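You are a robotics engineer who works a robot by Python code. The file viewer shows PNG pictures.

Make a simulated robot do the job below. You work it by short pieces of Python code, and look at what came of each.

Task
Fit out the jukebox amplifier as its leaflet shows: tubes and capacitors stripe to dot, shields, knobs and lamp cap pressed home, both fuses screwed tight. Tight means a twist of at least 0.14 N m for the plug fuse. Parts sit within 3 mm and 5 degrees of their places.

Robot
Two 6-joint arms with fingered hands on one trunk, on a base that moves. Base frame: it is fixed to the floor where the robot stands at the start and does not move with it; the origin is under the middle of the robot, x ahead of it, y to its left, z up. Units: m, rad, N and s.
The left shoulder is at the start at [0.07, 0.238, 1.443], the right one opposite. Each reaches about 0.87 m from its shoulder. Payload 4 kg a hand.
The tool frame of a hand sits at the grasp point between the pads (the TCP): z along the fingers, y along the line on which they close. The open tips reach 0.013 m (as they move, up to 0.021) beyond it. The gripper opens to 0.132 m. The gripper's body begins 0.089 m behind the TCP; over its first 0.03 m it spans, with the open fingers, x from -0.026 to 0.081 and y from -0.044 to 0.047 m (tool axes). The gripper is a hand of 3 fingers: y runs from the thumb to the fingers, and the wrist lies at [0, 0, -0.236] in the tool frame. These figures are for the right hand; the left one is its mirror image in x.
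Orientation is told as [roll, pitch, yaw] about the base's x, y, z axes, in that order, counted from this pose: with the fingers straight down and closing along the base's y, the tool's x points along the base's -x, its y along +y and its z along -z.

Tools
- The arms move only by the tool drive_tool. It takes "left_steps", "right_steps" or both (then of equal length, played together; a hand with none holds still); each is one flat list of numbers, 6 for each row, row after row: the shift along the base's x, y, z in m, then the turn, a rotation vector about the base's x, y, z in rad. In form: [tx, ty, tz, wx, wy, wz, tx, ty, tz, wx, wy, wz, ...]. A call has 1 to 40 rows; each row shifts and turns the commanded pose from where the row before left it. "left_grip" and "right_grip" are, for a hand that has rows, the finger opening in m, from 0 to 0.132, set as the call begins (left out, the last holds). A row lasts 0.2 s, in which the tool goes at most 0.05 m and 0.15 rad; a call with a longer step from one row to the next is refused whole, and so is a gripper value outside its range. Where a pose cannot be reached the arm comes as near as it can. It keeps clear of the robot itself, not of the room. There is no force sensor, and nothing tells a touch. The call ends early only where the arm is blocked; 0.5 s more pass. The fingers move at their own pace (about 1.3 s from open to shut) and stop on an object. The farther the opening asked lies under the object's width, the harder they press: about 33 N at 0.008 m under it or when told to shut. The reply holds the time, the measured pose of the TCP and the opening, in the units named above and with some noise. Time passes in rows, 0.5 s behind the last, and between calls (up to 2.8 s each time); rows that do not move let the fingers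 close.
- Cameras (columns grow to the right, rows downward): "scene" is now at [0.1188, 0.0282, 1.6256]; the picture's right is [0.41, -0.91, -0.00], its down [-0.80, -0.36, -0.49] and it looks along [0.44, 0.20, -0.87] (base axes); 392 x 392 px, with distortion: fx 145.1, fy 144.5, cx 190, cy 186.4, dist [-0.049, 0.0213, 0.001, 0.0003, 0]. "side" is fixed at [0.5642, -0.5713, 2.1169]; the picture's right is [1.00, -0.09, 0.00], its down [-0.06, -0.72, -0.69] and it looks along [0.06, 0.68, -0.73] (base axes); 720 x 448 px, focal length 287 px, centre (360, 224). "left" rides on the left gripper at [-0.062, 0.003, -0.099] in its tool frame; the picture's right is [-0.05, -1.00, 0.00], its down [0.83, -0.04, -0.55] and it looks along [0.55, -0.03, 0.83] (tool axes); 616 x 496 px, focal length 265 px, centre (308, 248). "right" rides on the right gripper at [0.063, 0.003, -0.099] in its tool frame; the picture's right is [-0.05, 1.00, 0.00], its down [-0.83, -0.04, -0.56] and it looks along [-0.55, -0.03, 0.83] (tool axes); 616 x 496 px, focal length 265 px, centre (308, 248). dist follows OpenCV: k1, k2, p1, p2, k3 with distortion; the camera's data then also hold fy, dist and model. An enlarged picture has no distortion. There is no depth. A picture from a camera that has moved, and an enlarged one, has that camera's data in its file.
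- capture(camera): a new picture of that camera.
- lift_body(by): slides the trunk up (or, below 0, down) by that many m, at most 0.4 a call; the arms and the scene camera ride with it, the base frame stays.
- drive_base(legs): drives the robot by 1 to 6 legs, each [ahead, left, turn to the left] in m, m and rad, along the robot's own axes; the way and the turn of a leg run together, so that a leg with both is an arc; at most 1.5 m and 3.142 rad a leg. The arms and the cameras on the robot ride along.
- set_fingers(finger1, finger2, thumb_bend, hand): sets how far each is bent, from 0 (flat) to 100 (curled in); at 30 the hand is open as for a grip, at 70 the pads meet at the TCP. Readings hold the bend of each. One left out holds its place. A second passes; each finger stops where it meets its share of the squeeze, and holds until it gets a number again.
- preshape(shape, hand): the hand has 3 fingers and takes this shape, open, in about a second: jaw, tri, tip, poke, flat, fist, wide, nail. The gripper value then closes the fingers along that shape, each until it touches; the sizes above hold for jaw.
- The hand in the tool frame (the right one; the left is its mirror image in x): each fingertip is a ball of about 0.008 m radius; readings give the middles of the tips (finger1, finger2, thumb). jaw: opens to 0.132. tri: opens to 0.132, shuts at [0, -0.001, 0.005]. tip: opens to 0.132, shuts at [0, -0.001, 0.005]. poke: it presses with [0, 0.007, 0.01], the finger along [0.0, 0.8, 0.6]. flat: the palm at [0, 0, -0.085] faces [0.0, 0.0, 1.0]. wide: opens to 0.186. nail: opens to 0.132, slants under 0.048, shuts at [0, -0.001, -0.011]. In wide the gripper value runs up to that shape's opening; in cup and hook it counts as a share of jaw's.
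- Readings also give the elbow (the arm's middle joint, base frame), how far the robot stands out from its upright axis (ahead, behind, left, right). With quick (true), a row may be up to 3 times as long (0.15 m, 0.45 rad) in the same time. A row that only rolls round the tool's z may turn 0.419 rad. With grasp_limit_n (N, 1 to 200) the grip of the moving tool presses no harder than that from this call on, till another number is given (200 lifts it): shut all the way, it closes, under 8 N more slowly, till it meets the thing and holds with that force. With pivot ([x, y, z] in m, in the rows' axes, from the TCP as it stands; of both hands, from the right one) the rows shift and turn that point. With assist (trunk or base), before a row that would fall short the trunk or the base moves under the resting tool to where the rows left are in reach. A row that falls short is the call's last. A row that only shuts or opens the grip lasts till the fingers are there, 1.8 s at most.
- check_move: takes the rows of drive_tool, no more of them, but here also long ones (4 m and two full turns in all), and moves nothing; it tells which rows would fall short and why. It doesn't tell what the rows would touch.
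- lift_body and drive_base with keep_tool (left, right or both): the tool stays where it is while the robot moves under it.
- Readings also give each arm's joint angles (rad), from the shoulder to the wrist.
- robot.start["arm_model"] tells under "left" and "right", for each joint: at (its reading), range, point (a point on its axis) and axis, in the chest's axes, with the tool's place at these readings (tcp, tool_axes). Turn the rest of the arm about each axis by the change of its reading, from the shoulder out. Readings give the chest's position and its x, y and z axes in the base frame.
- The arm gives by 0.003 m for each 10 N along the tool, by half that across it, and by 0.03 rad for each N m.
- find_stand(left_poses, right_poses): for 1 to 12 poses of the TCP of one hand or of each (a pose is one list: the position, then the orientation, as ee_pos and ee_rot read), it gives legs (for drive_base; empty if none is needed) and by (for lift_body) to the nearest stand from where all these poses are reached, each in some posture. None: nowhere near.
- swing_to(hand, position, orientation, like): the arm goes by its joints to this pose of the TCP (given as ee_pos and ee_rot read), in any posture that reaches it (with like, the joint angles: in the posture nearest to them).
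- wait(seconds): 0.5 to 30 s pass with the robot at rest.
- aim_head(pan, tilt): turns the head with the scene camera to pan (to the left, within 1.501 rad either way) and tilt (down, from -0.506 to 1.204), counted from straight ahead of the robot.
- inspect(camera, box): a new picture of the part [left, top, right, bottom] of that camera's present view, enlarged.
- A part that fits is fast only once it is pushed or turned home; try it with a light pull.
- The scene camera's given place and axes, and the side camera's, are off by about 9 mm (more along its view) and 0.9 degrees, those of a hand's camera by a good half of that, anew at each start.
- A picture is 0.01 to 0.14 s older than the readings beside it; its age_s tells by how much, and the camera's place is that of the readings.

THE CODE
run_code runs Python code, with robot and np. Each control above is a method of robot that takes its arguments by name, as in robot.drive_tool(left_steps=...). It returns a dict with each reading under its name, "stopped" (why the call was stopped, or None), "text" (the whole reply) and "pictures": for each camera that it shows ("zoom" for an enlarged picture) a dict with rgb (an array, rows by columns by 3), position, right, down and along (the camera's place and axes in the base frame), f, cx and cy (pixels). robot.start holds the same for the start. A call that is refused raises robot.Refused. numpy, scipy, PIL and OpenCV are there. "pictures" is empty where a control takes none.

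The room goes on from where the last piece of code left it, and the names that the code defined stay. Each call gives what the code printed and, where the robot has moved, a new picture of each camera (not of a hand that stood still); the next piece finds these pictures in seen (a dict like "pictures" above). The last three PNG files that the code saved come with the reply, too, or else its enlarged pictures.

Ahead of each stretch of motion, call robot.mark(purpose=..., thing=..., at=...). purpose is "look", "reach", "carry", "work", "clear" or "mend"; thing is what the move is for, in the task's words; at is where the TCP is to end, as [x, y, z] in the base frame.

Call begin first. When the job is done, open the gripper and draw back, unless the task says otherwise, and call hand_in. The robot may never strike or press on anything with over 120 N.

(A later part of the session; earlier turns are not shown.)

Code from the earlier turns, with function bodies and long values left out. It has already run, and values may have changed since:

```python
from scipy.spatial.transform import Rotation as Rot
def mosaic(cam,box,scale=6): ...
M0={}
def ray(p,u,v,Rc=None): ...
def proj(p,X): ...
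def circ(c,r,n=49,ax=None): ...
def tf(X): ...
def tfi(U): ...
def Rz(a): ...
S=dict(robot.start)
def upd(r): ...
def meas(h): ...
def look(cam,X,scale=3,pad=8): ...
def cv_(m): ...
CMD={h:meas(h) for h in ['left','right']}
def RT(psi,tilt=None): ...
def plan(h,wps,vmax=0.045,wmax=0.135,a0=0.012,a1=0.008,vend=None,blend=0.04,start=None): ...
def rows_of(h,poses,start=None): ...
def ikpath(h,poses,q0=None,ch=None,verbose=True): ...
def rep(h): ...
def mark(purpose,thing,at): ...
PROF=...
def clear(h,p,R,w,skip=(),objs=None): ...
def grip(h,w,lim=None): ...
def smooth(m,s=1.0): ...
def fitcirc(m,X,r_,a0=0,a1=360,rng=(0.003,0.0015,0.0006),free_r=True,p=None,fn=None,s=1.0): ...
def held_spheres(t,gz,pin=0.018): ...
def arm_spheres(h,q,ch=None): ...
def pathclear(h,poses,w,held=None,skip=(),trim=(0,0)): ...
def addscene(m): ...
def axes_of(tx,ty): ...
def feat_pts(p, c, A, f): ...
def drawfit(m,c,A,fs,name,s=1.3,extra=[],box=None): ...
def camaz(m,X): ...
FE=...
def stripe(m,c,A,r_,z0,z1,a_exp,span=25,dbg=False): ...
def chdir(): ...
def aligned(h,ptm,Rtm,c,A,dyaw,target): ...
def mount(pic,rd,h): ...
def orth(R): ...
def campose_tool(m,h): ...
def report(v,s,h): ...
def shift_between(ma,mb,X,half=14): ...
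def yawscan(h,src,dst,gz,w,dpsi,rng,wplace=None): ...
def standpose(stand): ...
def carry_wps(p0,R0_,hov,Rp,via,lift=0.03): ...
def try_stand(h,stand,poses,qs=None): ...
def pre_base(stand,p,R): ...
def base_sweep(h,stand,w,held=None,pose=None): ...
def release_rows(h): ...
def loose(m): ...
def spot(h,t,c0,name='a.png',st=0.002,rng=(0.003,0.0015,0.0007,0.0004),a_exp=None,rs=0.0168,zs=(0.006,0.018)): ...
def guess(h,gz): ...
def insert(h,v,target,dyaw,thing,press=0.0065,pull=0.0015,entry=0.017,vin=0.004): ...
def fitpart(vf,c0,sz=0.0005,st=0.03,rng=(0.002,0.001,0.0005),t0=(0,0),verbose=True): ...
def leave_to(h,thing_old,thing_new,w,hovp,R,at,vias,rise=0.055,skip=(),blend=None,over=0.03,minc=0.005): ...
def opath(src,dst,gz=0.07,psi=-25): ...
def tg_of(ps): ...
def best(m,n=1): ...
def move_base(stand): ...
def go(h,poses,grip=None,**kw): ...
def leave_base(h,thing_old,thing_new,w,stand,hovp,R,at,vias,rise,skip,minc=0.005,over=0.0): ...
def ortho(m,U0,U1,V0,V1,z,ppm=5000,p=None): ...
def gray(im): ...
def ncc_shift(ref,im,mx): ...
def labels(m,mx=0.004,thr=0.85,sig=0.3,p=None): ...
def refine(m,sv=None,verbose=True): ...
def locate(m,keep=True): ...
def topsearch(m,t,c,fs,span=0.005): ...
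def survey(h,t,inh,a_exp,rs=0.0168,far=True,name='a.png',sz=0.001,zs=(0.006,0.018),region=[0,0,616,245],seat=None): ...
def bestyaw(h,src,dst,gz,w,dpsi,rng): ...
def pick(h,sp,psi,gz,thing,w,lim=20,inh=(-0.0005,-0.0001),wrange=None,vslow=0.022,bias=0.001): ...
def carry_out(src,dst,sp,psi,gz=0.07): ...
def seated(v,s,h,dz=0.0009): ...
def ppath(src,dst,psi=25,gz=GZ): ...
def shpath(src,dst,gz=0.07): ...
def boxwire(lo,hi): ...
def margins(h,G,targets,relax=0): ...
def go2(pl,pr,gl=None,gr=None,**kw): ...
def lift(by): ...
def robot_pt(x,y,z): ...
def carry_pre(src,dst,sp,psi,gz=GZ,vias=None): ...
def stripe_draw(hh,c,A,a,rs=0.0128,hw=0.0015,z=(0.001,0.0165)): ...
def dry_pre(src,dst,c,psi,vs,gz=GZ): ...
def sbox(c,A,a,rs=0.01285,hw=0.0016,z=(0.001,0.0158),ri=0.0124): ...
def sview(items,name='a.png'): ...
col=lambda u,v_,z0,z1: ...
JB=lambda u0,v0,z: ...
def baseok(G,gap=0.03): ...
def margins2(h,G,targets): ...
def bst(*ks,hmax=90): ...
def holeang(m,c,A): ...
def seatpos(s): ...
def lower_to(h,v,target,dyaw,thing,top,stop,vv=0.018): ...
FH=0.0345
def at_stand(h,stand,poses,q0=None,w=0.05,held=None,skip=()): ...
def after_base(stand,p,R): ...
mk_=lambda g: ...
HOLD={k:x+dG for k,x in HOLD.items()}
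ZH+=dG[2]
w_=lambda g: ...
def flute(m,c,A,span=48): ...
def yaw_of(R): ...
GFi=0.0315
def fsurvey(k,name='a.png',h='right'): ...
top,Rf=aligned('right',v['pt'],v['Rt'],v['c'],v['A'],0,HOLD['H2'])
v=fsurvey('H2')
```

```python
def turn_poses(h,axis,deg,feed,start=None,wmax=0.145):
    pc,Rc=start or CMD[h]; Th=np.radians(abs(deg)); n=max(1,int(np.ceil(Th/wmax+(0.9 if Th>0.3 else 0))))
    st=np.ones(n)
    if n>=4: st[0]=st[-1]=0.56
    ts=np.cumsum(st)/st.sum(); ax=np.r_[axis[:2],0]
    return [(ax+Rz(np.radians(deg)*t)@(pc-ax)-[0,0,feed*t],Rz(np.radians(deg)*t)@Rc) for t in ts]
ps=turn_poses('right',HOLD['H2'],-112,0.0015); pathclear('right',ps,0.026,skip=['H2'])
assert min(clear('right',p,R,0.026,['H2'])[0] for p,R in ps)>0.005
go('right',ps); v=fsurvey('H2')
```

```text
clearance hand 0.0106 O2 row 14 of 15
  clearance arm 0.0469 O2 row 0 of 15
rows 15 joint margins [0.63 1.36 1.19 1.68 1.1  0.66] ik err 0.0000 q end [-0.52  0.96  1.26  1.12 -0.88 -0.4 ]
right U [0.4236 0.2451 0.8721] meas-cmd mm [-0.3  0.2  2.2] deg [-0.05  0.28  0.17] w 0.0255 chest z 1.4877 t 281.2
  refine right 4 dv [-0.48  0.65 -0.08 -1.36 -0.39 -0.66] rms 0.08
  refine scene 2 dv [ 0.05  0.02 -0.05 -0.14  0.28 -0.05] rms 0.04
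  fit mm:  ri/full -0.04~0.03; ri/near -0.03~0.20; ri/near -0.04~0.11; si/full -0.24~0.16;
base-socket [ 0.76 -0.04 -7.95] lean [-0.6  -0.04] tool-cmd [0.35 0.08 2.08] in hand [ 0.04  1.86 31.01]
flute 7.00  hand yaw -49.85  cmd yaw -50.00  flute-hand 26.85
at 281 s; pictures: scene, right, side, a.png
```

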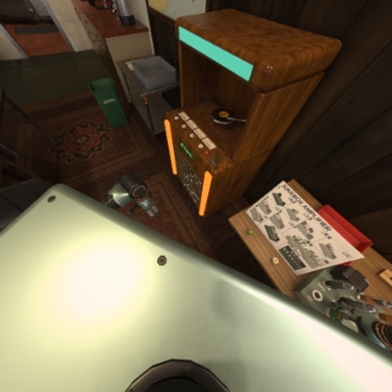

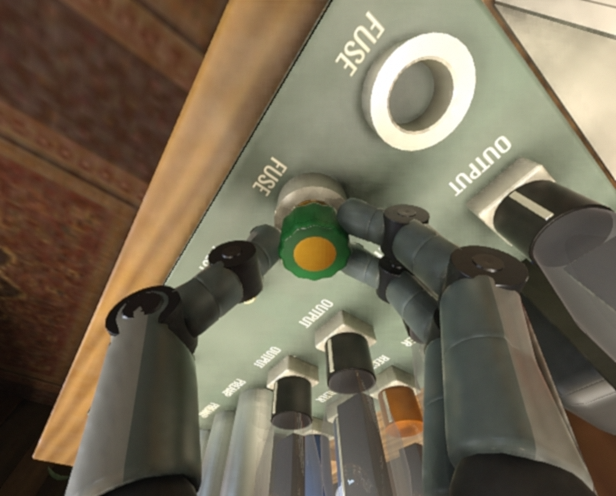

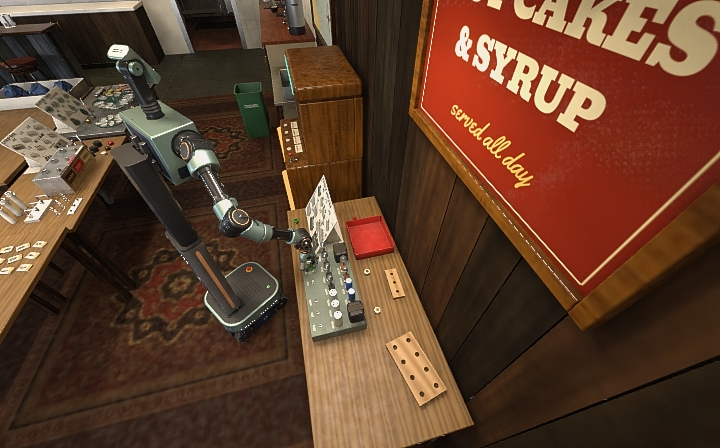

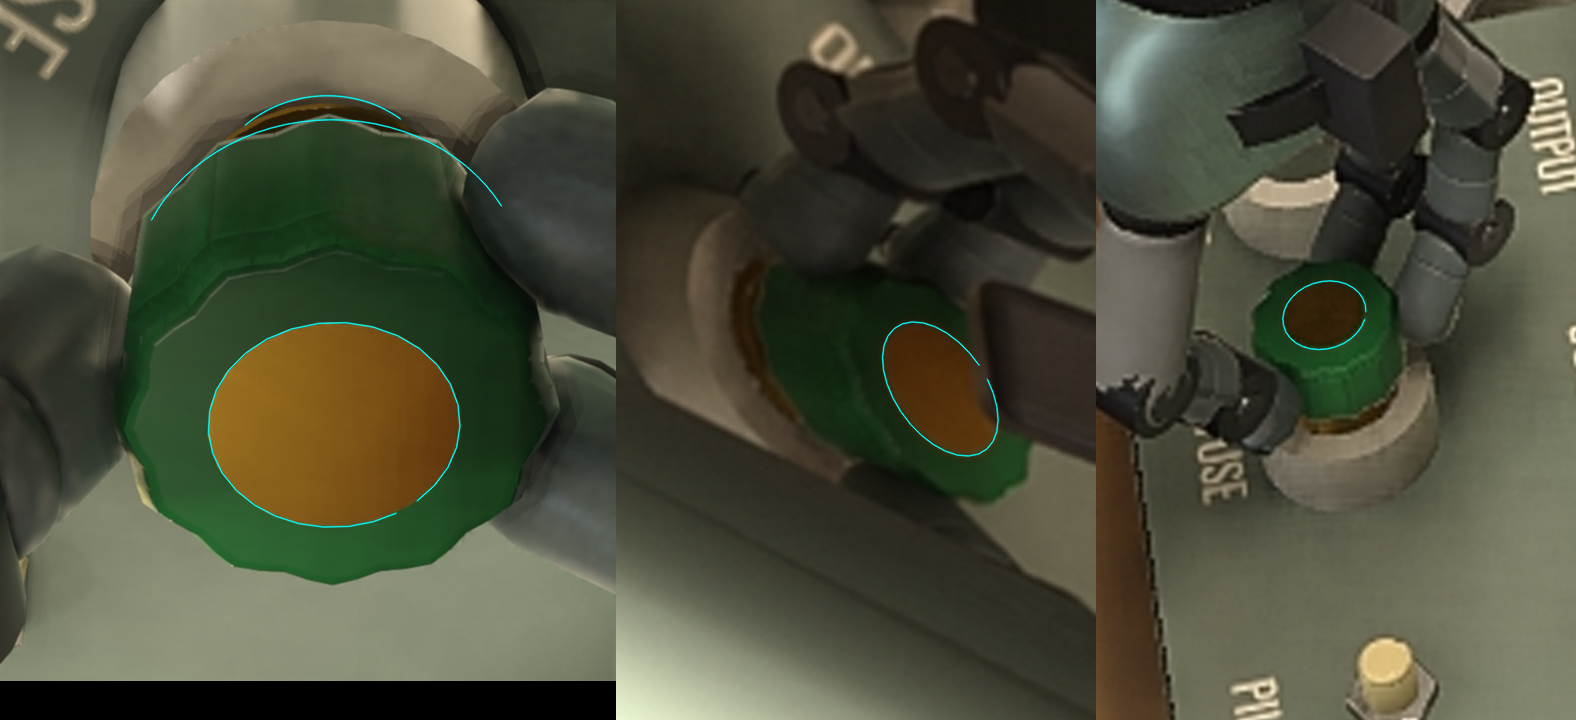

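```python
FE['fuse2']={'hand':[('full',0.009,FH,0)],'far':[('full',0.009,FH,0)]}; PROF['fuse2']=PROF['fuse']
def fz_side(k,z0):
    d=look('side',[HOLD[k]],6); d['view']=M0['side']['view']; p=cv_(d)
    cc,rr,e=fitcirc(d,np.r_[HOLD[k][:2],z0+FH],0.009,rng=(0.002,0.001,0.0006),free_r=False); r_=ray(p,*proj(p,cc)); o=p['position']
    t=((HOLD[k]-o)[:2]@r_[:2])/(r_[:2]@r_[:2]); X=o+t*r_; return X[2]-FH,np.linalg.norm((X-HOLD[k])[:2]),e
def fmeas(k,z0,name='a.png',h='right'):
    mm=locate(mosaic(h,[0,0,616,330],3),keep=False); pt,Rt=campose_tool(mm,h); zs,off,e=fz_side(k,z0); c0=np.r_[HOLD[k][:2],zs]
    hh=look(h,np.r_[circ(c0+[0,0,0.012],0.021,9),circ(c0+[0,0,FH],0.018,9)],6,8); hh['view']=mm['view']
    c,A=fitpart([(hh,FE['fuse2']['hand'],1)],c0,sz=0.001,st=0.0005,rng=(0.0015,0.0007,0.0004),verbose=False)
    fl=flute(hh,c,A)[0]; y=yaw_of(Rt); yc=yaw_of(CMD[h][1])
    print('depth side %.2f (off %.2f e %.2f) hand %.2f | xy'%((zs-ZH)*1000,off*1000,e,(c[2]-ZH)*1000),np.round(tf(c-c0)[:2]*1000,2),'| flute %.2f yaw %.2f cmd %.2f lag %.2f flute-hand %.2f'%(fl,y,yc,y-yc,(fl-y)%30),'| tool-cmd',np.round(tf(pt-CMD[h][0])*1000,2),'q6',S[h+'_joint angles'][6],'w',S[h+'_gripper_width'])
    drawfit(hh,c,A,FE['fuse2']['hand'],name,1.0); return dict(z=zs,fl=fl,y=y,pt=pt,Rt=Rt,h=hh,m=mm,c=c)
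def roll_rows(h,deg,step=0.38):
    p,R=CMD[h]; n=int(np.ceil(np.radians(abs(deg))/step+0.6)); st=np.ones(n); 
    if n>=3: st[0]=st[-1]=0.7
    return [(p,Rz(np.radians(deg)*t)@R) for t in np.cumsum(st)/st.sum()]
def send(h,poses,grip=None,lim=None):
    a={h+'_steps':rows_of(h,poses)}
    if grip is not None: a[h+'_grip']=float(grip)
    if lim is not None: a['grasp_limit_n']=lim
    mm,em,Q=ikpath(h,poses,verbose=False); assert mm.min()>0.03 and em<0.002
    r=upd(robot.drive_tool(**a)); CMD[h]=poses[-1]
    bad=[l for l in r['text'].split('\n') if 'out of reach' in l or 'blocked' in l or 'short' in l]
    if r.get('stopped') or bad: CMD[h]=meas(h); raise RuntimeError(str(r.get('stopped'))+str(bad))
    return r
def regrip_back(k,fz,psi_to=64,w=0.042,h='right',dxy=(0,0,0)):
    p,R=CMD[h]; y=yaw_of(R); tgt=np.r_[HOLD[k][:2],fz+GFi]+dxy; first=(tgt,RT(y+6))
    CMD[h]=first; ps=[(p,R),first]+roll_rows(h,psi_to-y-6); CMD[h]=(p,R)
    cl=min(clear(h,tgt,RT(a),w,[k])[0] for a in np.arange(y,psi_to+1,2)); assert cl>0.0055,cl
    send(h,ps,grip=w)
def stroke(k,deg,lim,push=0.0012,h='right',step=0.27):
    p,R=CMD[h]; first=(p-[0,0,push],Rz(np.radians(-5))@R); CMD[h]=first; ps=[(p,R),first]+roll_rows(h,deg+5,step); CMD[h]=(p,R)
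    y=yaw_of(R); cl=min(clear(h,first[0],RT(a),0.026,[k])[0] for a in np.arange(y+deg,y,2)); assert cl>0.0055,cl
    send(h,ps,grip=0.0,lim=lim)
f1=fmeas('H2',ZH-0.008)
regrip_back('H2',f1['z']); f2=fmeas('H2',f1['z'],'b.png')
```

```text
refine right 4 dv [-0.47  0.65 -0.08 -1.35 -0.38 -0.65] rms 0.08
depth side -7.64 (off 0.27 e 0.18) hand -8.03 | xy [ 0.43 -0.1 ] | flute 7.08 yaw -49.85 cmd -50.00 lag 0.15 flute-hand 26.93 | tool-cmd [0.36 0.08 2.08] q6 -0.389 w 0.0255
  refine right 7 dv [-0.34  0.07  0.68 -0.32  2.01  0.21] rms 0.08
depth side -7.58 (off 0.26 e 0.24) hand -8.34 | xy [0.46 0.44] | flute 7.22 yaw 64.03 cmd 64.00 lag 0.03 flute-hand 3.19 | tool-cmd [-1.02  0.26  1.09] q6 -2.395 w 0.0421
at 284 s; pictures: scene, right, side, a.png, b.png
```

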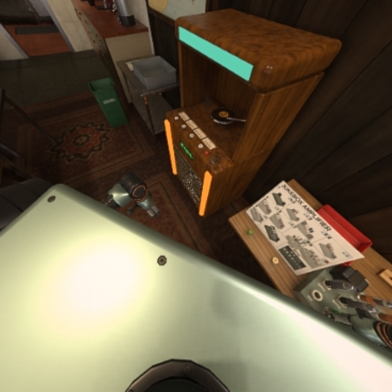

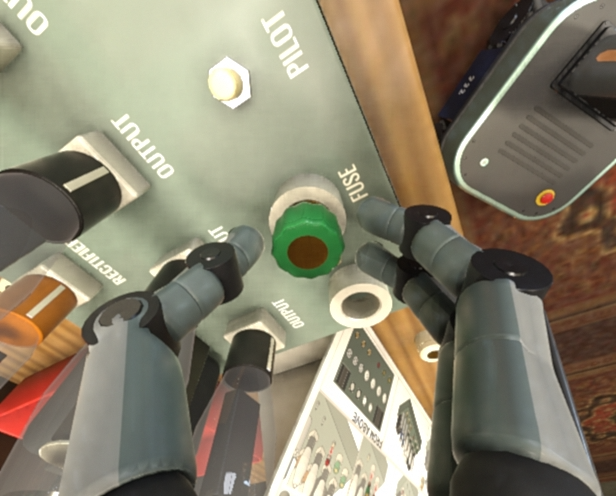

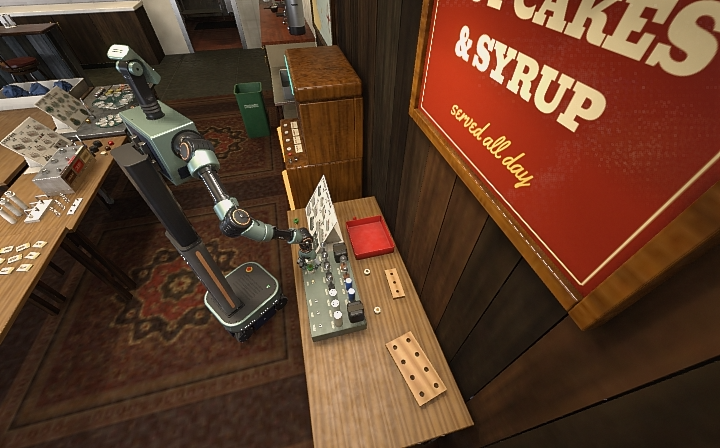

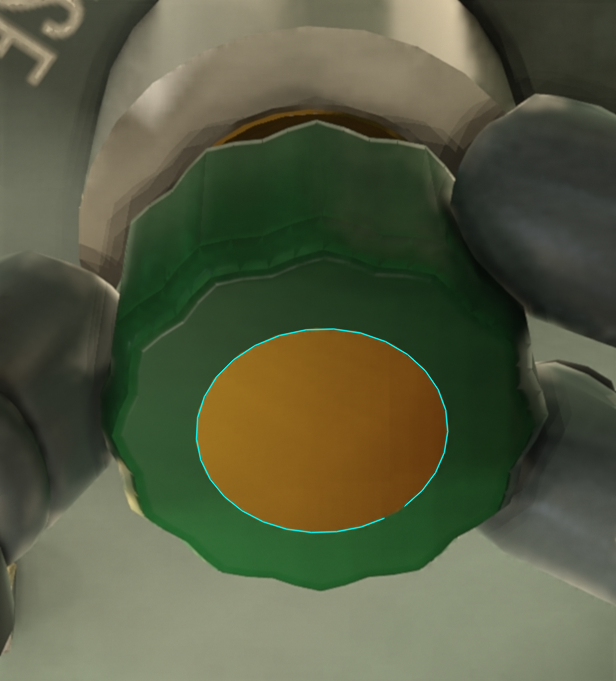

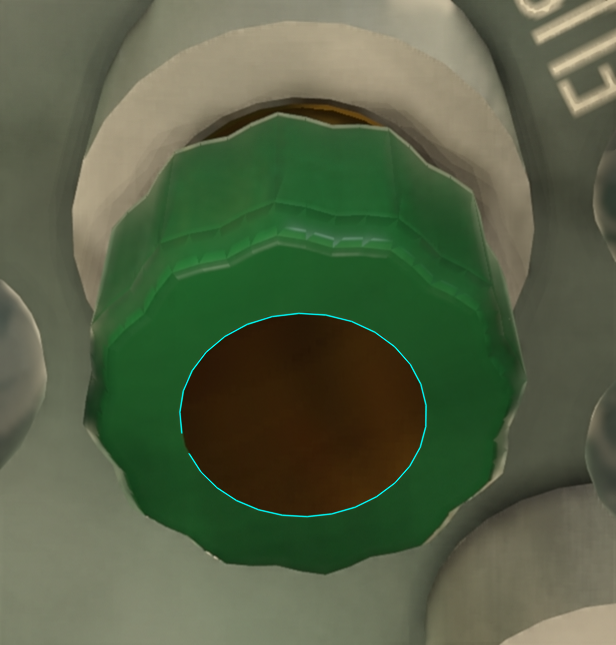

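```python
stroke('H2',-116,12,push=0.0015); f3=fmeas('H2',f2['z']-0.001)
```

```text
refine right 3 dv [ 0.93  0.39 -0.32 -0.72  1.47 -0.05] rms 0.06
depth side -8.65 (off 0.26 e 0.16) hand -9.12 | xy [ 0.3 -0.2] | flute 21.28 yaw -52.14 cmd -52.00 lag -0.14 flute-hand 13.42 | tool-cmd [0.61 0.71 0.09] q6 -0.384 w 0.0249
at 287 s; pictures: scene, right, side, a.png
```

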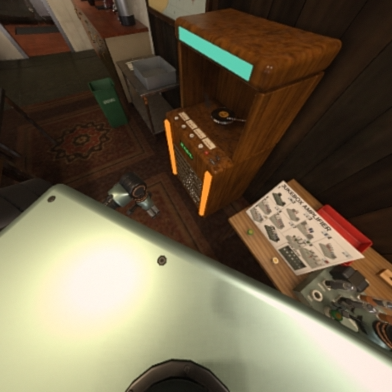

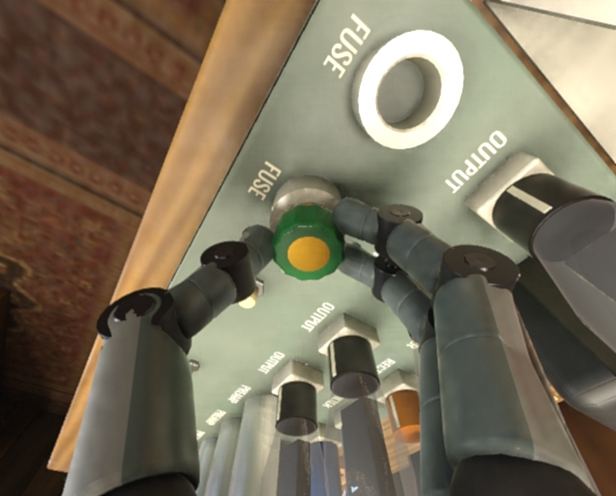

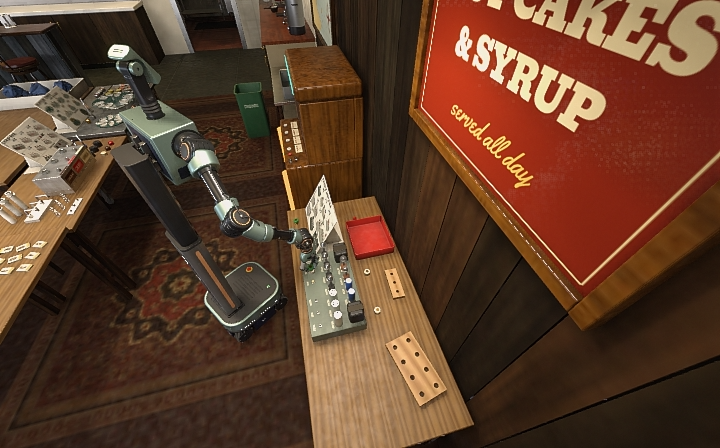

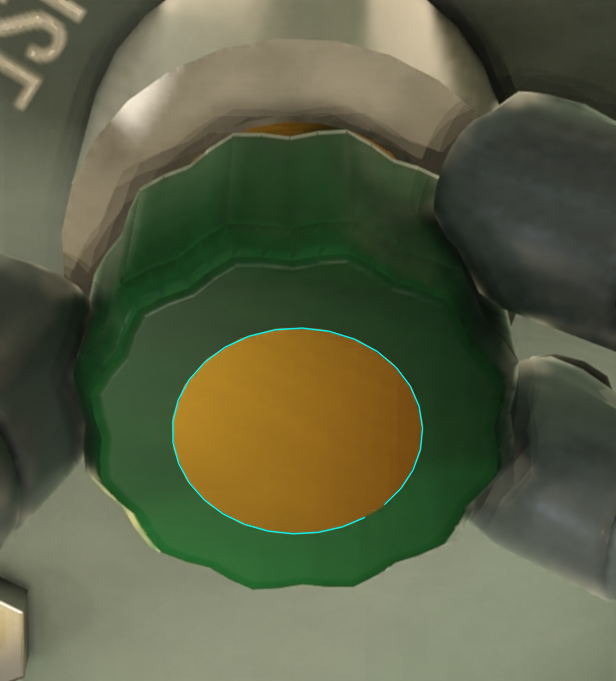

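```python
def stroke(k,deg,lim,push=0.0012,h='right',step=0.27):
    p,R=CMD[h]; first=(p-[0,0,push],Rz(np.radians(-5))@R); CMD[h]=first; ps=[(p,R),(p,R),first]+roll_rows(h,deg+5,step); CMD[h]=(p,R)
    y=yaw_of(R); cl=min(clear(h,first[0],RT(a),0.026,[k])[0] for a in np.arange(y+deg,y,2)); assert cl>0.0055,cl
    send(h,ps,grip=0.0,lim=lim)
def cycle(k,f,lim=12,name='a.png',deg=-116):
    regrip_back(k,f['z']-0.0003); t0=S['clock']; stroke(k,deg,lim,push=0.0015); g_=fmeas(k,f['z']-0.001,name)
    g_['dz']=(f['z']-g_['z'])*1000; g_['lag']=g_['y']-yaw_of(CMD['right'][1]); est=g_['dz']/3.63*360; d=(f['fl']-g_['fl'])%30; g_['turn']=d+30*round((est-d)/30)
    print('   => sank %.2f mm, turned %.1f deg, stroke time %.1f'%(g_['dz'],g_['turn'],S['clock']-t0)); return g_
f=f3
for i in range(2):
    f=cycle('H2',f)
    if f['turn']<95 or f['lag']>0.35: break
```

```text
refine right 3 dv [ 0.01 -0.41 -0.47  0.14  0.02 -0.47] rms 0.08
depth side -9.81 (off 0.30 e 0.13) hand -10.21 | xy [ 0.42 -0.27] | flute 27.12 yaw -51.86 cmd -52.00 lag 0.14 flute-hand 18.98 | tool-cmd [0.35 0.29 0.98] q6 -0.393 w 0.0247
   => sank 1.15 mm, turned 114.2 deg, stroke time 3.3
  refine right 3 dv [-0.61  0.01  0.81 -1.5  -0.57 -3.12] rms 0.09
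depth side -10.99 (off 0.29 e 0.18) hand -11.33 | xy [ 0.48 -0.21] | flute 1.42 yaw -51.93 cmd -52.00 lag 0.07 flute-hand 23.35 | tool-cmd [0.05 0.31 0.91] q6 -0.38 w 0.0244
   => sank 1.18 mm, turned 115.7 deg, stroke time 3.7
at 300 s; pictures: scene, side, a.png
```

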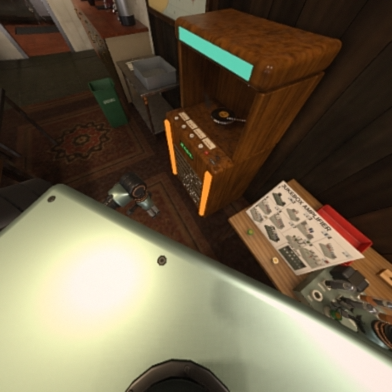

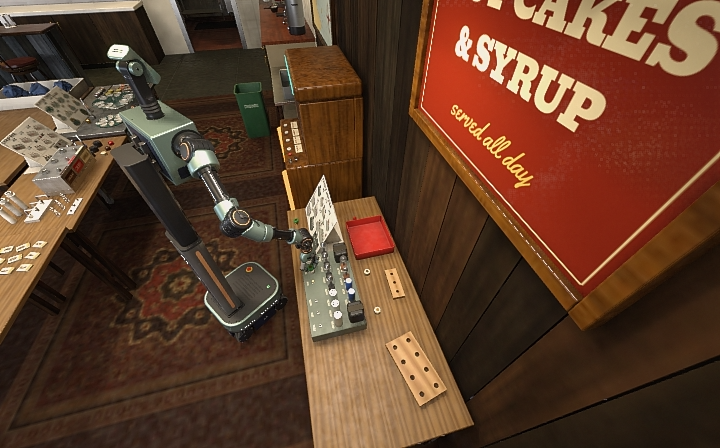

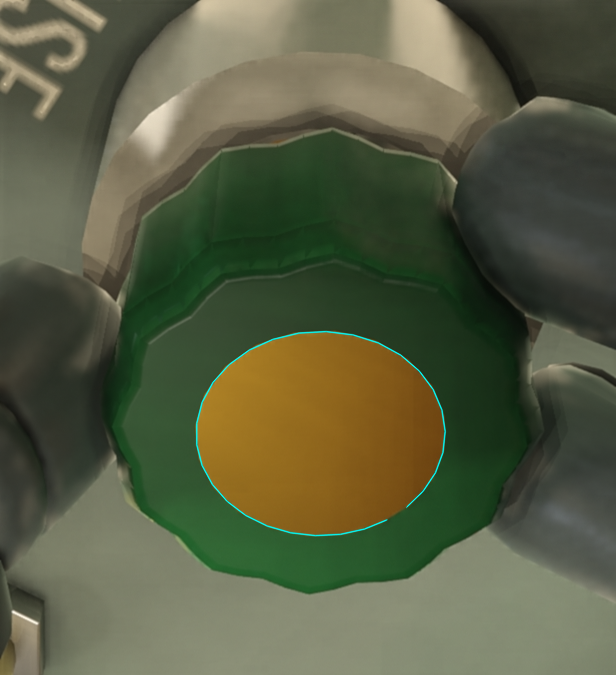

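```python
for i in range(2):
    f=cycle('H2',f)
    if f['turn']<105 or f['lag']>0.3: break
```

```text
refine right 3 dv [ 0.02 -0.03 -0.19 -0.74  0.9  -2.32] rms 0.13
depth side -12.12 (off 0.27 e 0.19) hand -12.50 | xy [ 0.39 -0.  ] | flute 6.32 yaw -51.83 cmd -52.00 lag 0.17 flute-hand 28.15 | tool-cmd [0.17 0.56 0.92] q6 -0.391 w 0.0235
   => sank 1.13 mm, turned 115.1 deg, stroke time 3.4
  refine right 3 dv [-0.27  0.28 -0.89  0.33 -0.88  2.51] rms 0.09
depth side -13.27 (off 0.29 e 0.20) hand -13.68 | xy [ 0.29 -0.16] | flute 10.92 yaw -52.15 cmd -52.00 lag -0.15 flute-hand 3.07 | tool-cmd [0.31 0.16 0.47] q6 -0.386 w 0.0248
   => sank 1.16 mm, turned 115.4 deg, stroke time 3.4
at 313 s; pictures: scene, side, a.png
```

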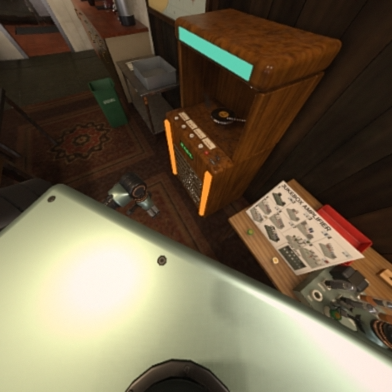

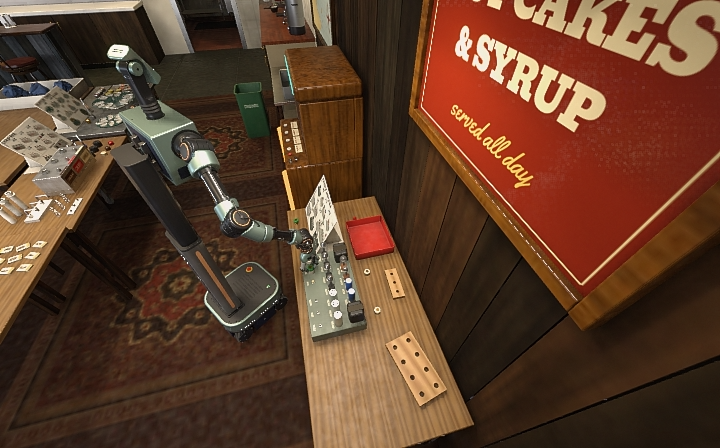

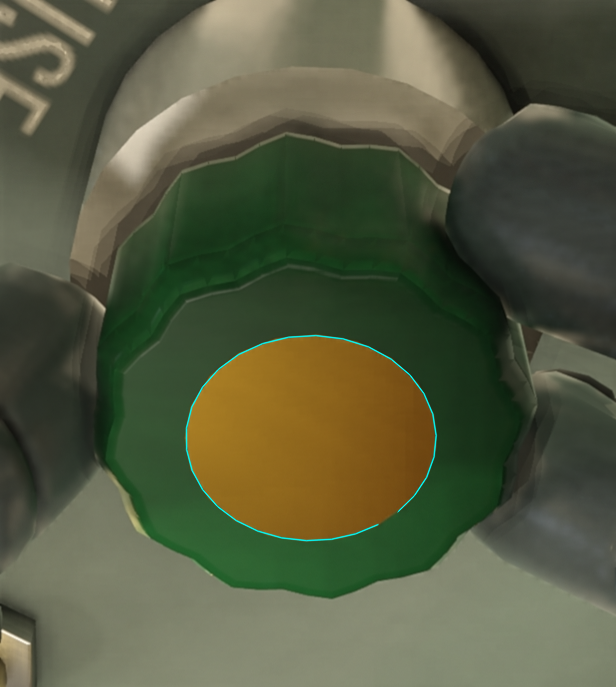

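```python
def cycle(k,f,lim=12,name='a.png',deg=-116,up=0.0,psi_to=64):
    regrip_back(k,f['z']-0.0003+up,psi_to=psi_to); t0=S['clock']; stroke(k,deg,lim,push=0.0015); g_=fmeas(k,f['z']-0.0008,name)
    g_['dz']=(f['z']-g_['z'])*1000; g_['lag']=g_['y']-yaw_of(CMD['right'][1]); est=g_['dz']/3.63*360; d=(f['fl']-g_['fl'])%30; g_['turn']=d+30*round((est-d)/30)
    print('   => sank %.2f mm, turned %.1f deg, stroke time %.1f'%(g_['dz'],g_['turn'],S['clock']-t0)); return g_
for i in range(2):
    f=cycle('H2',f,up=0.001)
    if f['turn']<105 or f['lag']>0.35: break
```

```text
refine right 3 dv [ 0.79  0.32  0.86 -0.32  0.44  0.72] rms 0.14
depth side -14.42 (off 0.31 e 0.21) hand -14.73 | xy [ 0.41 -0.29] | flute 16.68 yaw -52.21 cmd -52.00 lag -0.21 flute-hand 8.89 | tool-cmd [0.44 0.47 0.88] q6 -0.398 w 0.0248
   => sank 1.15 mm, turned 114.2 deg, stroke time 3.3
  refine right 3 dv [-0.58  0.9   0.54 -0.8  -0.52  0.09] rms 0.18
depth side -15.61 (off 0.29 e 0.17) hand -16.02 | xy [0.39 0.04] | flute 21.26 yaw -51.96 cmd -52.00 lag 0.04 flute-hand 13.22 | tool-cmd [ 0.7  -0.03  0.62] q6 -0.398 w 0.0242
   => sank 1.18 mm, turned 115.4 deg, stroke time 3.4
at 325 s; pictures: scene, side, a.png
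```

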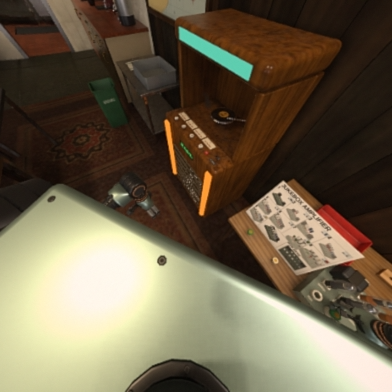

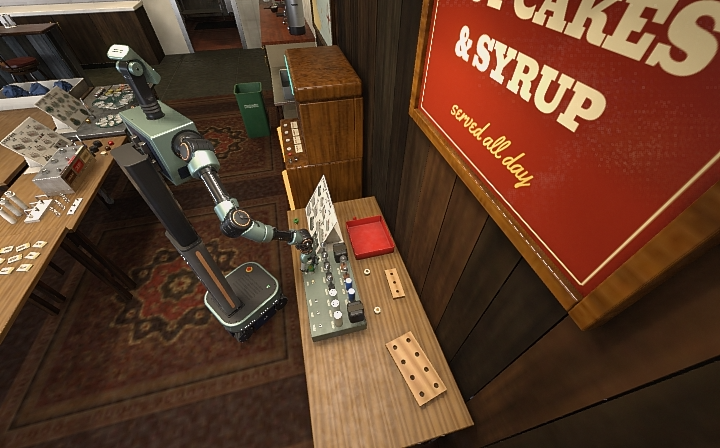

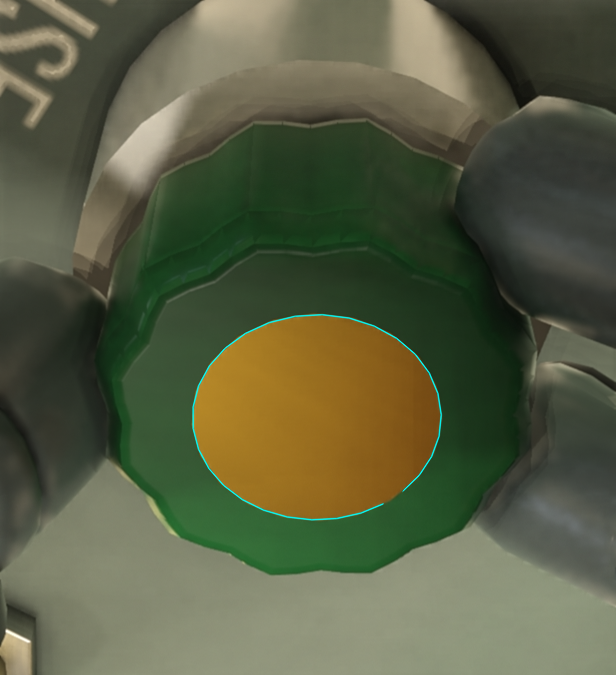

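```python
regrip_back('H2',f['z']+0.0007); fa=fmeas('H2',f['z'],'b.png')
stroke('H2',-55,12,push=0.0012,step=0.14); fb=fmeas('H2',f['z']-0.0003)
print('sank',(fa['z']-fb['z'])*1000,'flute change',(fa['fl']-fb['fl'])%30,S['right_joint angles'],S['right_fingertips'])
```

```text
refine right 6 dv [ 0.08  0.53  1.25  0.26 -1.54  3.12] rms 0.38
depth side -15.63 (off 0.30 e 0.23) hand -16.32 | xy [0.47 0.46] | flute 21.16 yaw 63.86 cmd 64.00 lag -0.14 flute-hand 17.30 | tool-cmd [-0.32  0.39  1.12] q6 -2.416 w 0.041
  refine right 6 dv [ 0.38 -0.67 -0.13 -0.77 -1.03  0.1 ] rms 0.10
depth side -16.93 (off 1.92 e 0.22) hand -17.02 | xy [0.83 0.08] | flute 26.64 yaw 8.64 cmd 9.00 lag -0.36 flute-hand 18.00 | tool-cmd [0.39 0.79 1.09] q6 -1.457 w 0.0249
sank 1.2955798611322678 flute change 24.52 [-0.487, 0.941, 0.0, 1.229, 1.134, -0.906, -1.457] [[0.0125, 0.0181, 0.0049], [-0.0123, 0.0183, 0.0046], [-0.0002, -0.0227, 0.0042]]
at 331 s; pictures: scene, right, side, b.png, a.png
```

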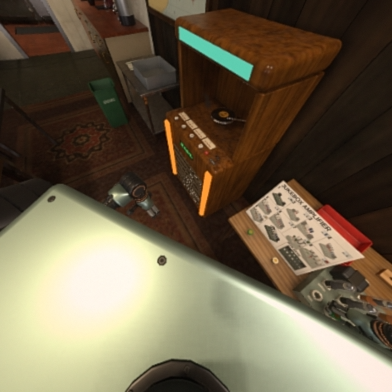

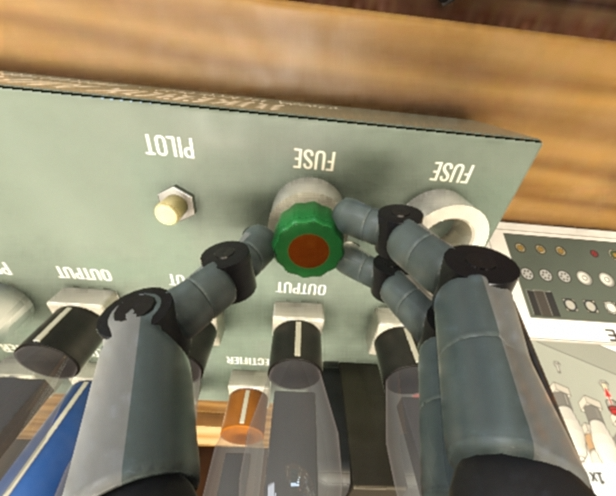

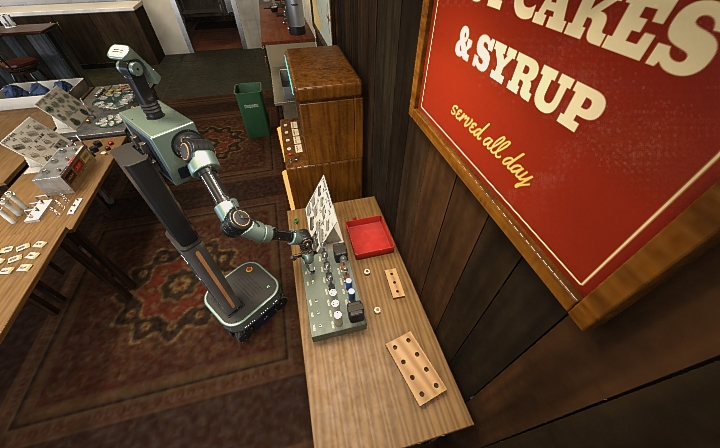

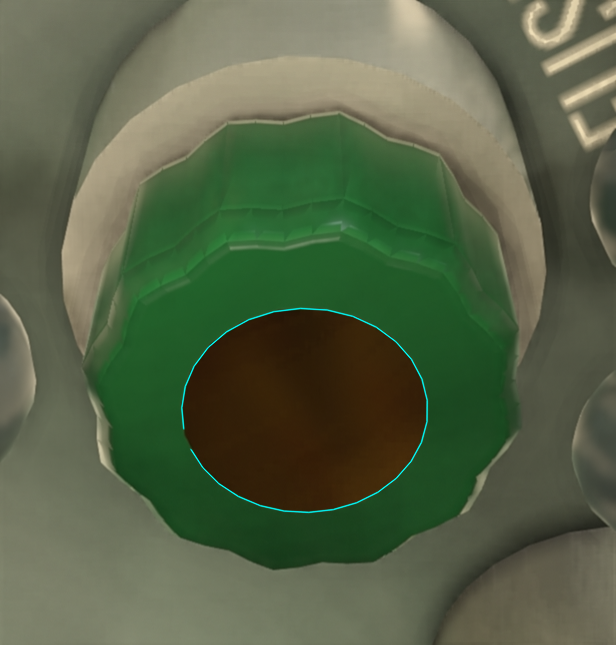

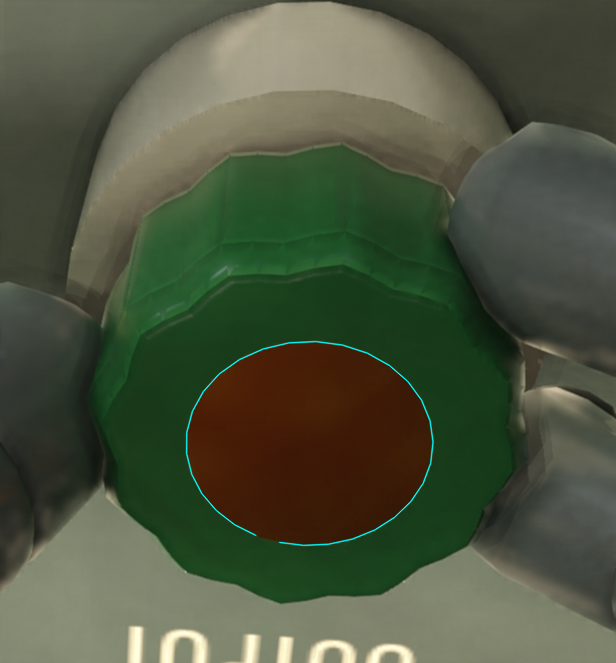

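```python
CMDs=CMD['right']; ps=roll_rows('right',-61,0.14); send('right',ps); fc=fmeas('H2',ZH-0.0165)
print('flute change',(fb['fl']-fc['fl'])%30,S['right_joint angles'],S['right_fingertips'])
```

```text
refine right 3 dv [-0.08  0.32 -0.04 -0.39  0.2  -0.21] rms 0.09
depth side -16.72 (off 0.34 e 0.16) hand -17.17 | xy [ 0.39 -0.07] | flute 25.98 yaw -52.03 cmd -52.00 lag -0.03 flute-hand 18.01 | tool-cmd [0.79 0.03 0.63] q6 -0.41 w 0.0246
flute change 0.6600000000000001 [-0.48, 0.937, 0.0, 1.22, 1.14, -0.911, -0.41] [[0.0123, 0.0191, 0.005], [-0.0116, 0.0191, 0.0061], [-0.0002, -0.0227, 0.0042]]
at 333 s; pictures: scene, right, side, a.png
```

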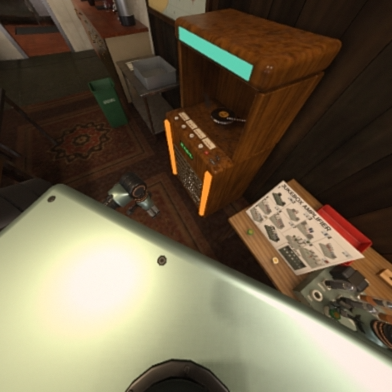

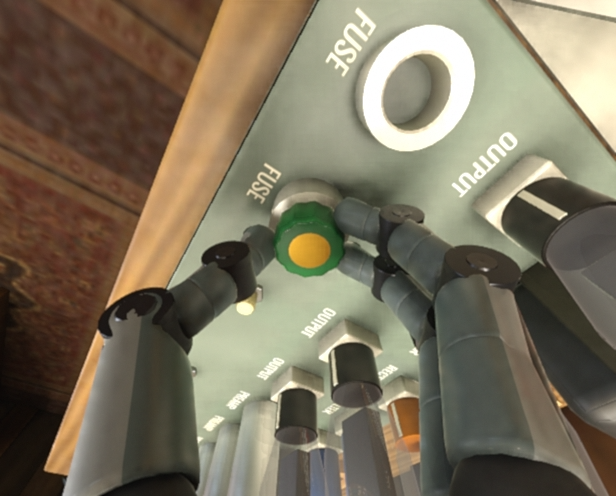

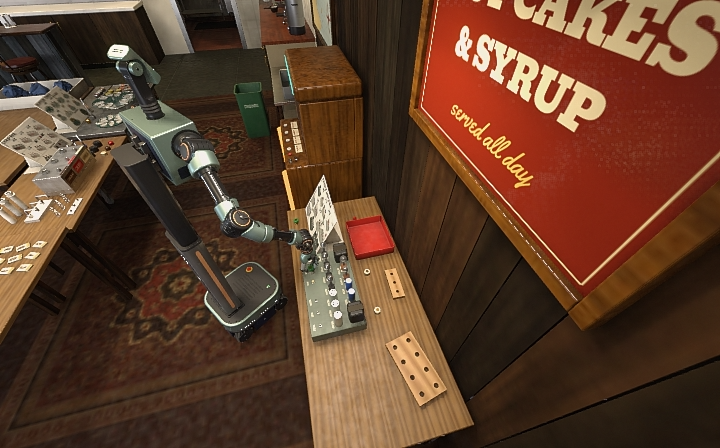

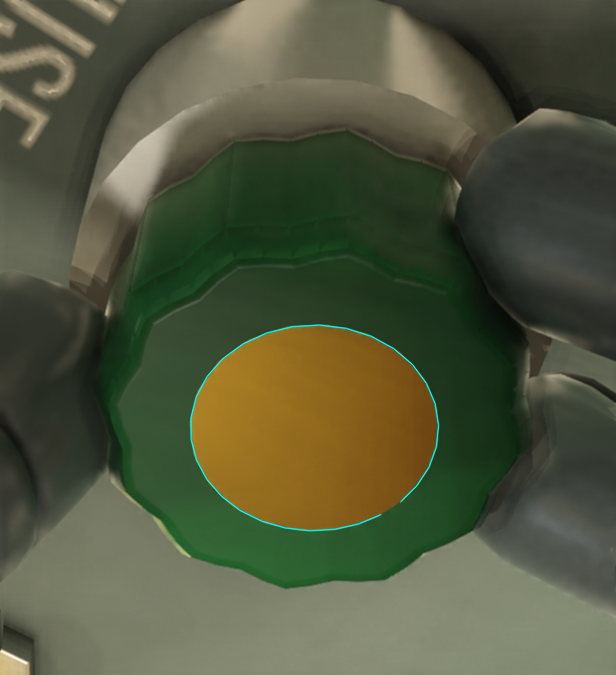

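```python
regrip_back('H2',fc['z']+0.0009); fa=fmeas('H2',fc['z'],'b.png')
stroke('H2',-100,12,push=0.001,step=0.14); fb=fmeas('H2',fc['z']-0.0005)
print('sank',(fa['z']-fb['z'])*1000,'flute change',(fa['fl']-fb['fl'])%30,S['right_joint angles'],S['right_fingertips'])
```

```text
refine right 5 dv [ 0.46 -0.51  0.58  0.55 -0.35  2.13] rms 0.06
depth side -16.70 (off 0.30 e 0.25) hand -17.48 | xy [0.47 0.46] | flute 25.87 yaw 63.96 cmd 64.00 lag -0.04 flute-hand 21.91 | tool-cmd [-0.1   0.66  0.73] q6 -2.423 w 0.0415
  refine right 5 dv [ 0.66 -0.22 -0.81 -0.63  0.91 -0.5 ] rms 0.44
depth side -17.32 (off 0.28 e 0.21) hand -17.70 | xy [ 0.52 -0.08] | flute 28.56 yaw -35.56 cmd -36.00 lag 0.44 flute-hand 4.12 | tool-cmd [-2.77  1.71  0.77] q6 -0.689 w 0.0247
sank 0.6182548132205312 flute change 27.310000000000002 [-0.482, 0.934, 0.0, 1.223, 1.133, -0.918, -0.689] [[0.0123, 0.0155, 0.0045], [-0.0124, 0.0211, 0.0055], [-0.0001, -0.0224, 0.0035]]
at 340 s; pictures: scene, right, side, b.png, a.png
```

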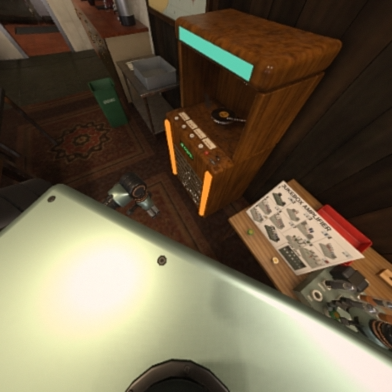

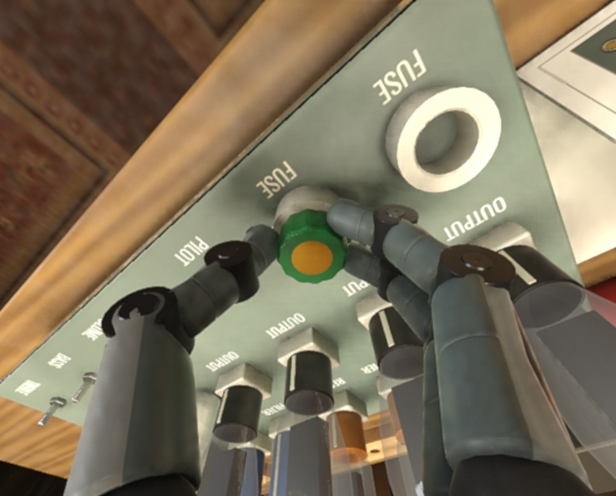

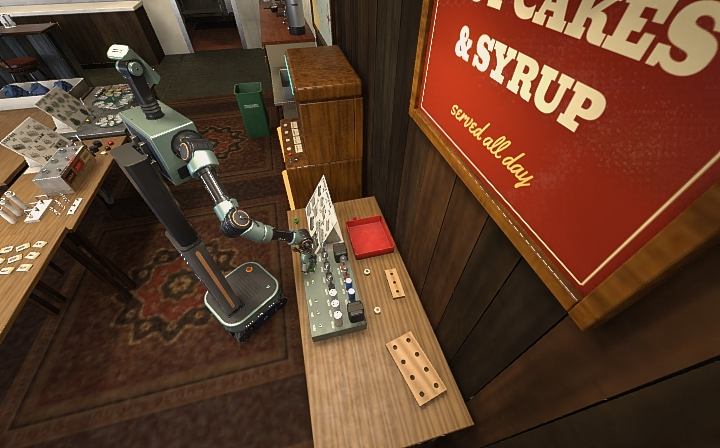

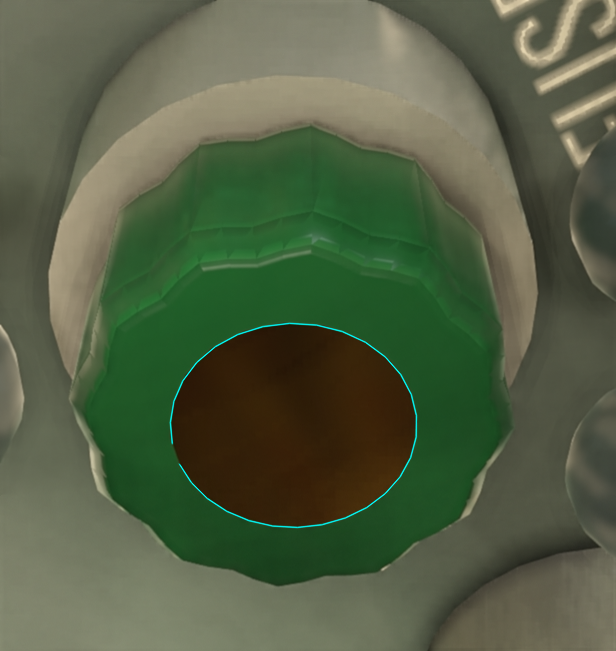

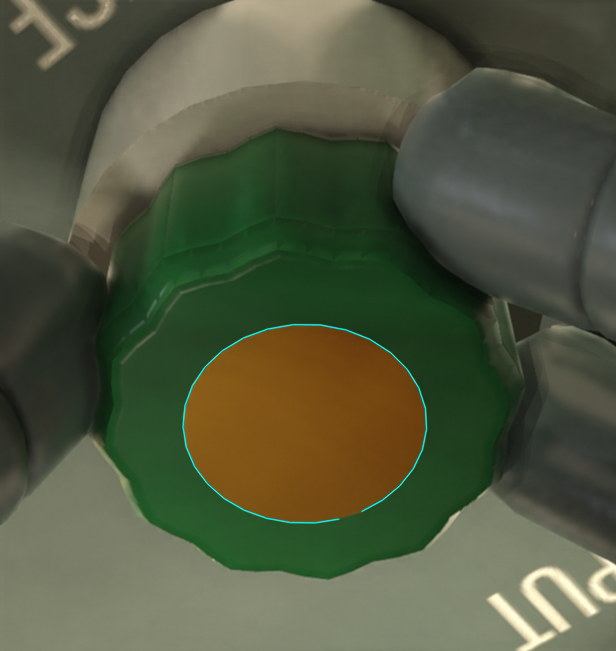

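```python
def relrot(ma,mb,region=None):
    """camera motion between two mosaics from the chassis plane's texture (labels); gives yaw change in deg"""
    ta=labels(ma,mx=0.001); tb=labels(mb,mx=0.001); ks=[k for k in ta if k in tb]; return ks
m_on=locate(mosaic('right',[0,0,616,496],4),keep=False); p_on,R_on=campose_tool(m_on,'right')
ee_on=np.mean([robot.capture(camera='right')['pictures']['right']['right'] for _ in range(1)],0)
mark('clear','fuse',CMD['right'][0]); grip('right',0.046)
m_off=locate(mosaic('right',[0,0,616,496],4),keep=False); p_off,R_off=campose_tool(m_off,'right')
print(list(m_on['view']['obs']),list(m_off['view']['obs']))
print('yaw on %.3f off %.3f cmd %.3f'%(yaw_of(R_on),yaw_of(R_off),yaw_of(CMD['right'][1])),'rotvec deg',np.degrees(tf(Rot.from_matrix(R_on@R_off.T).as_rotvec())),'shift mm',tf(p_on-p_off)*1000)
fo=fmeas('H2',fb['z'])
```

```text
refine right 13 dv [ 0.51 -0.27 -0.81 -0.91  1.63 -0.16] rms 0.42
right U [0.4259 0.2457 0.8637] meas-cmd mm [ 0.5 -0.3  0.1] deg [-0.17  0.05 -0.08] w 0.0458 chest z 1.487 t 341.3
tips [[0.012, 0.0318, 0.0049], [-0.0118, 0.0307, 0.0058], [0.0005, -0.0326, 0.004]] [56.0, 56.0, 56.0]
  refine right 11 dv [ 0.33 -0.42  0.66  0.16 -1.24  1.07] rms 0.14
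['L2b', 'L4a', 'L4b', 'L6a', 'L6b', 'L7a', 'L7b', 'L11a', 'L11b', 'L13a', 'L13b', 'L14a', 'L14b'] ['L2b', 'L4a', 'L5b', 'L6a', 'L6b', 'L7a', 'L7b', 'L13a', 'L13b', 'L14a', 'L14b']
yaw on -35.556 off -35.938 cmd -36.000 rotvec deg [0.2461 0.465  0.382 ] shift mm [-3.6546  1.6797 -0.2569]
  refine right 3 dv [ 0.17 -0.31  0.66  0.65 -0.43  0.8 ] rms 0.10
depth side -17.32 (off 0.29 e 0.17) hand -17.68 | xy [ 0.4 -0.2] | flute 28.61 yaw -35.90 cmd -36.00 lag 0.10 flute-hand 4.51 | tool-cmd [ 0.82 -0.09  1.05] q6 -0.679 w 0.0458
at 341 s; pictures: scene, right, side, a.png
```

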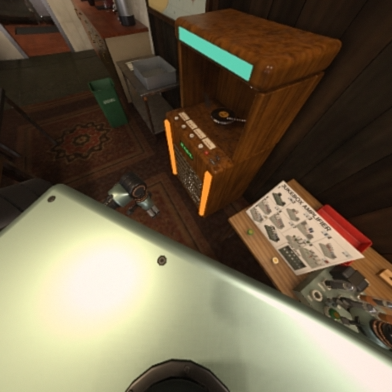

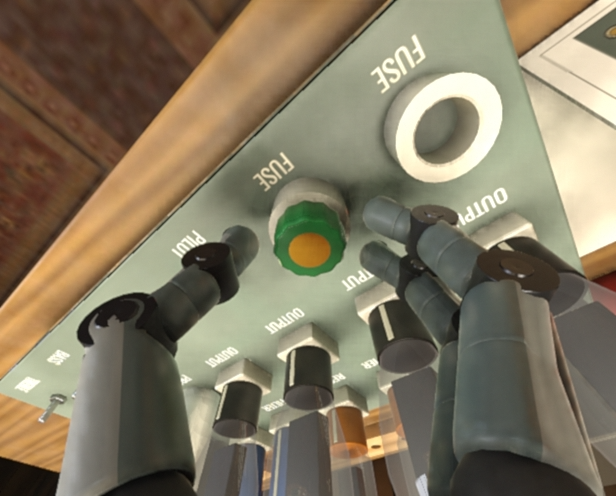

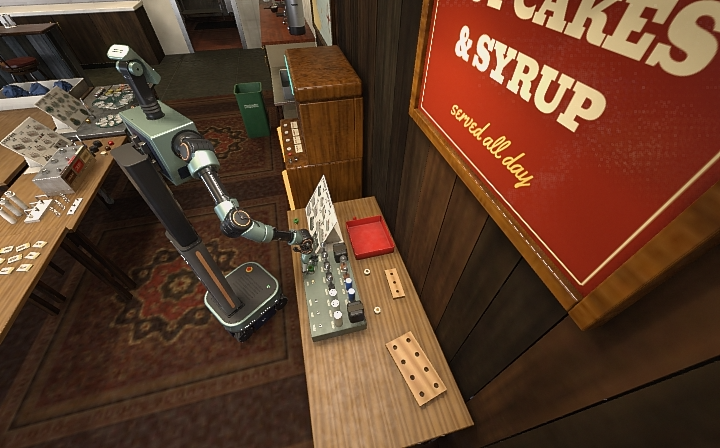

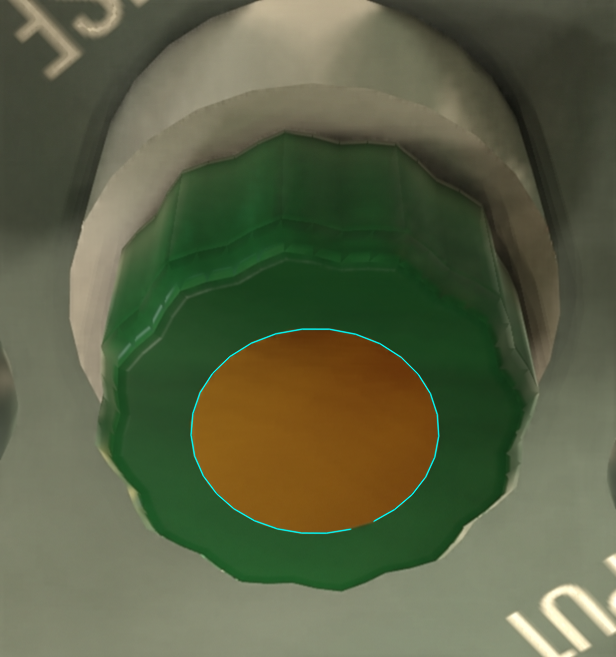

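```python
mark('work','fuse',CMD['right'][0])
p,R=CMD['right']; ps=[(p,R),(p,R)]+[(p,Rz(np.radians(-a))@R) for a in (4,8,12,15)]
print(min(clear('right',p+d,ps[-1][1],0.026,['H2'])[0] for d in [np.zeros(3),tfi([-0.004,0.002,0]),tfi([0.003,0,0])]))
send('right',ps,grip=0.0,lim=22)
m_on=locate(mosaic('right',[0,0,616,496],4),keep=False); p_on,R_on=campose_tool(m_on,'right'); fs_=fmeas('H2',fb['z'])
print('yaw on %.3f cmd %.3f'%(yaw_of(R_on),yaw_of(CMD['right'][1])),S['right_fingertips'])
```

```text
0.00553505460317563
  refine right 11 dv [ 0.23  0.74 -0.31  0.08  2.35 -0.15] rms 0.12
  refine right 3 dv [ 0.46  0.6  -0.32 -0.6   1.16  0.05] rms 0.11
depth side -17.29 (off 0.31 e 0.18) hand -17.68 | xy [ 0.41 -0.03] | flute 28.63 yaw -50.46 cmd -51.00 lag 0.54 flute-hand 19.09 | tool-cmd [-0.25  1.39  0.3 ] q6 -0.436 w 0.0257
yaw on -50.414 cmd -51.000 [[0.0119, 0.0178, 0.0042], [-0.0116, 0.0192, 0.0053], [0.0008, -0.0217, 0.0033]]
at 343 s; pictures: scene, right, side, a.png
```

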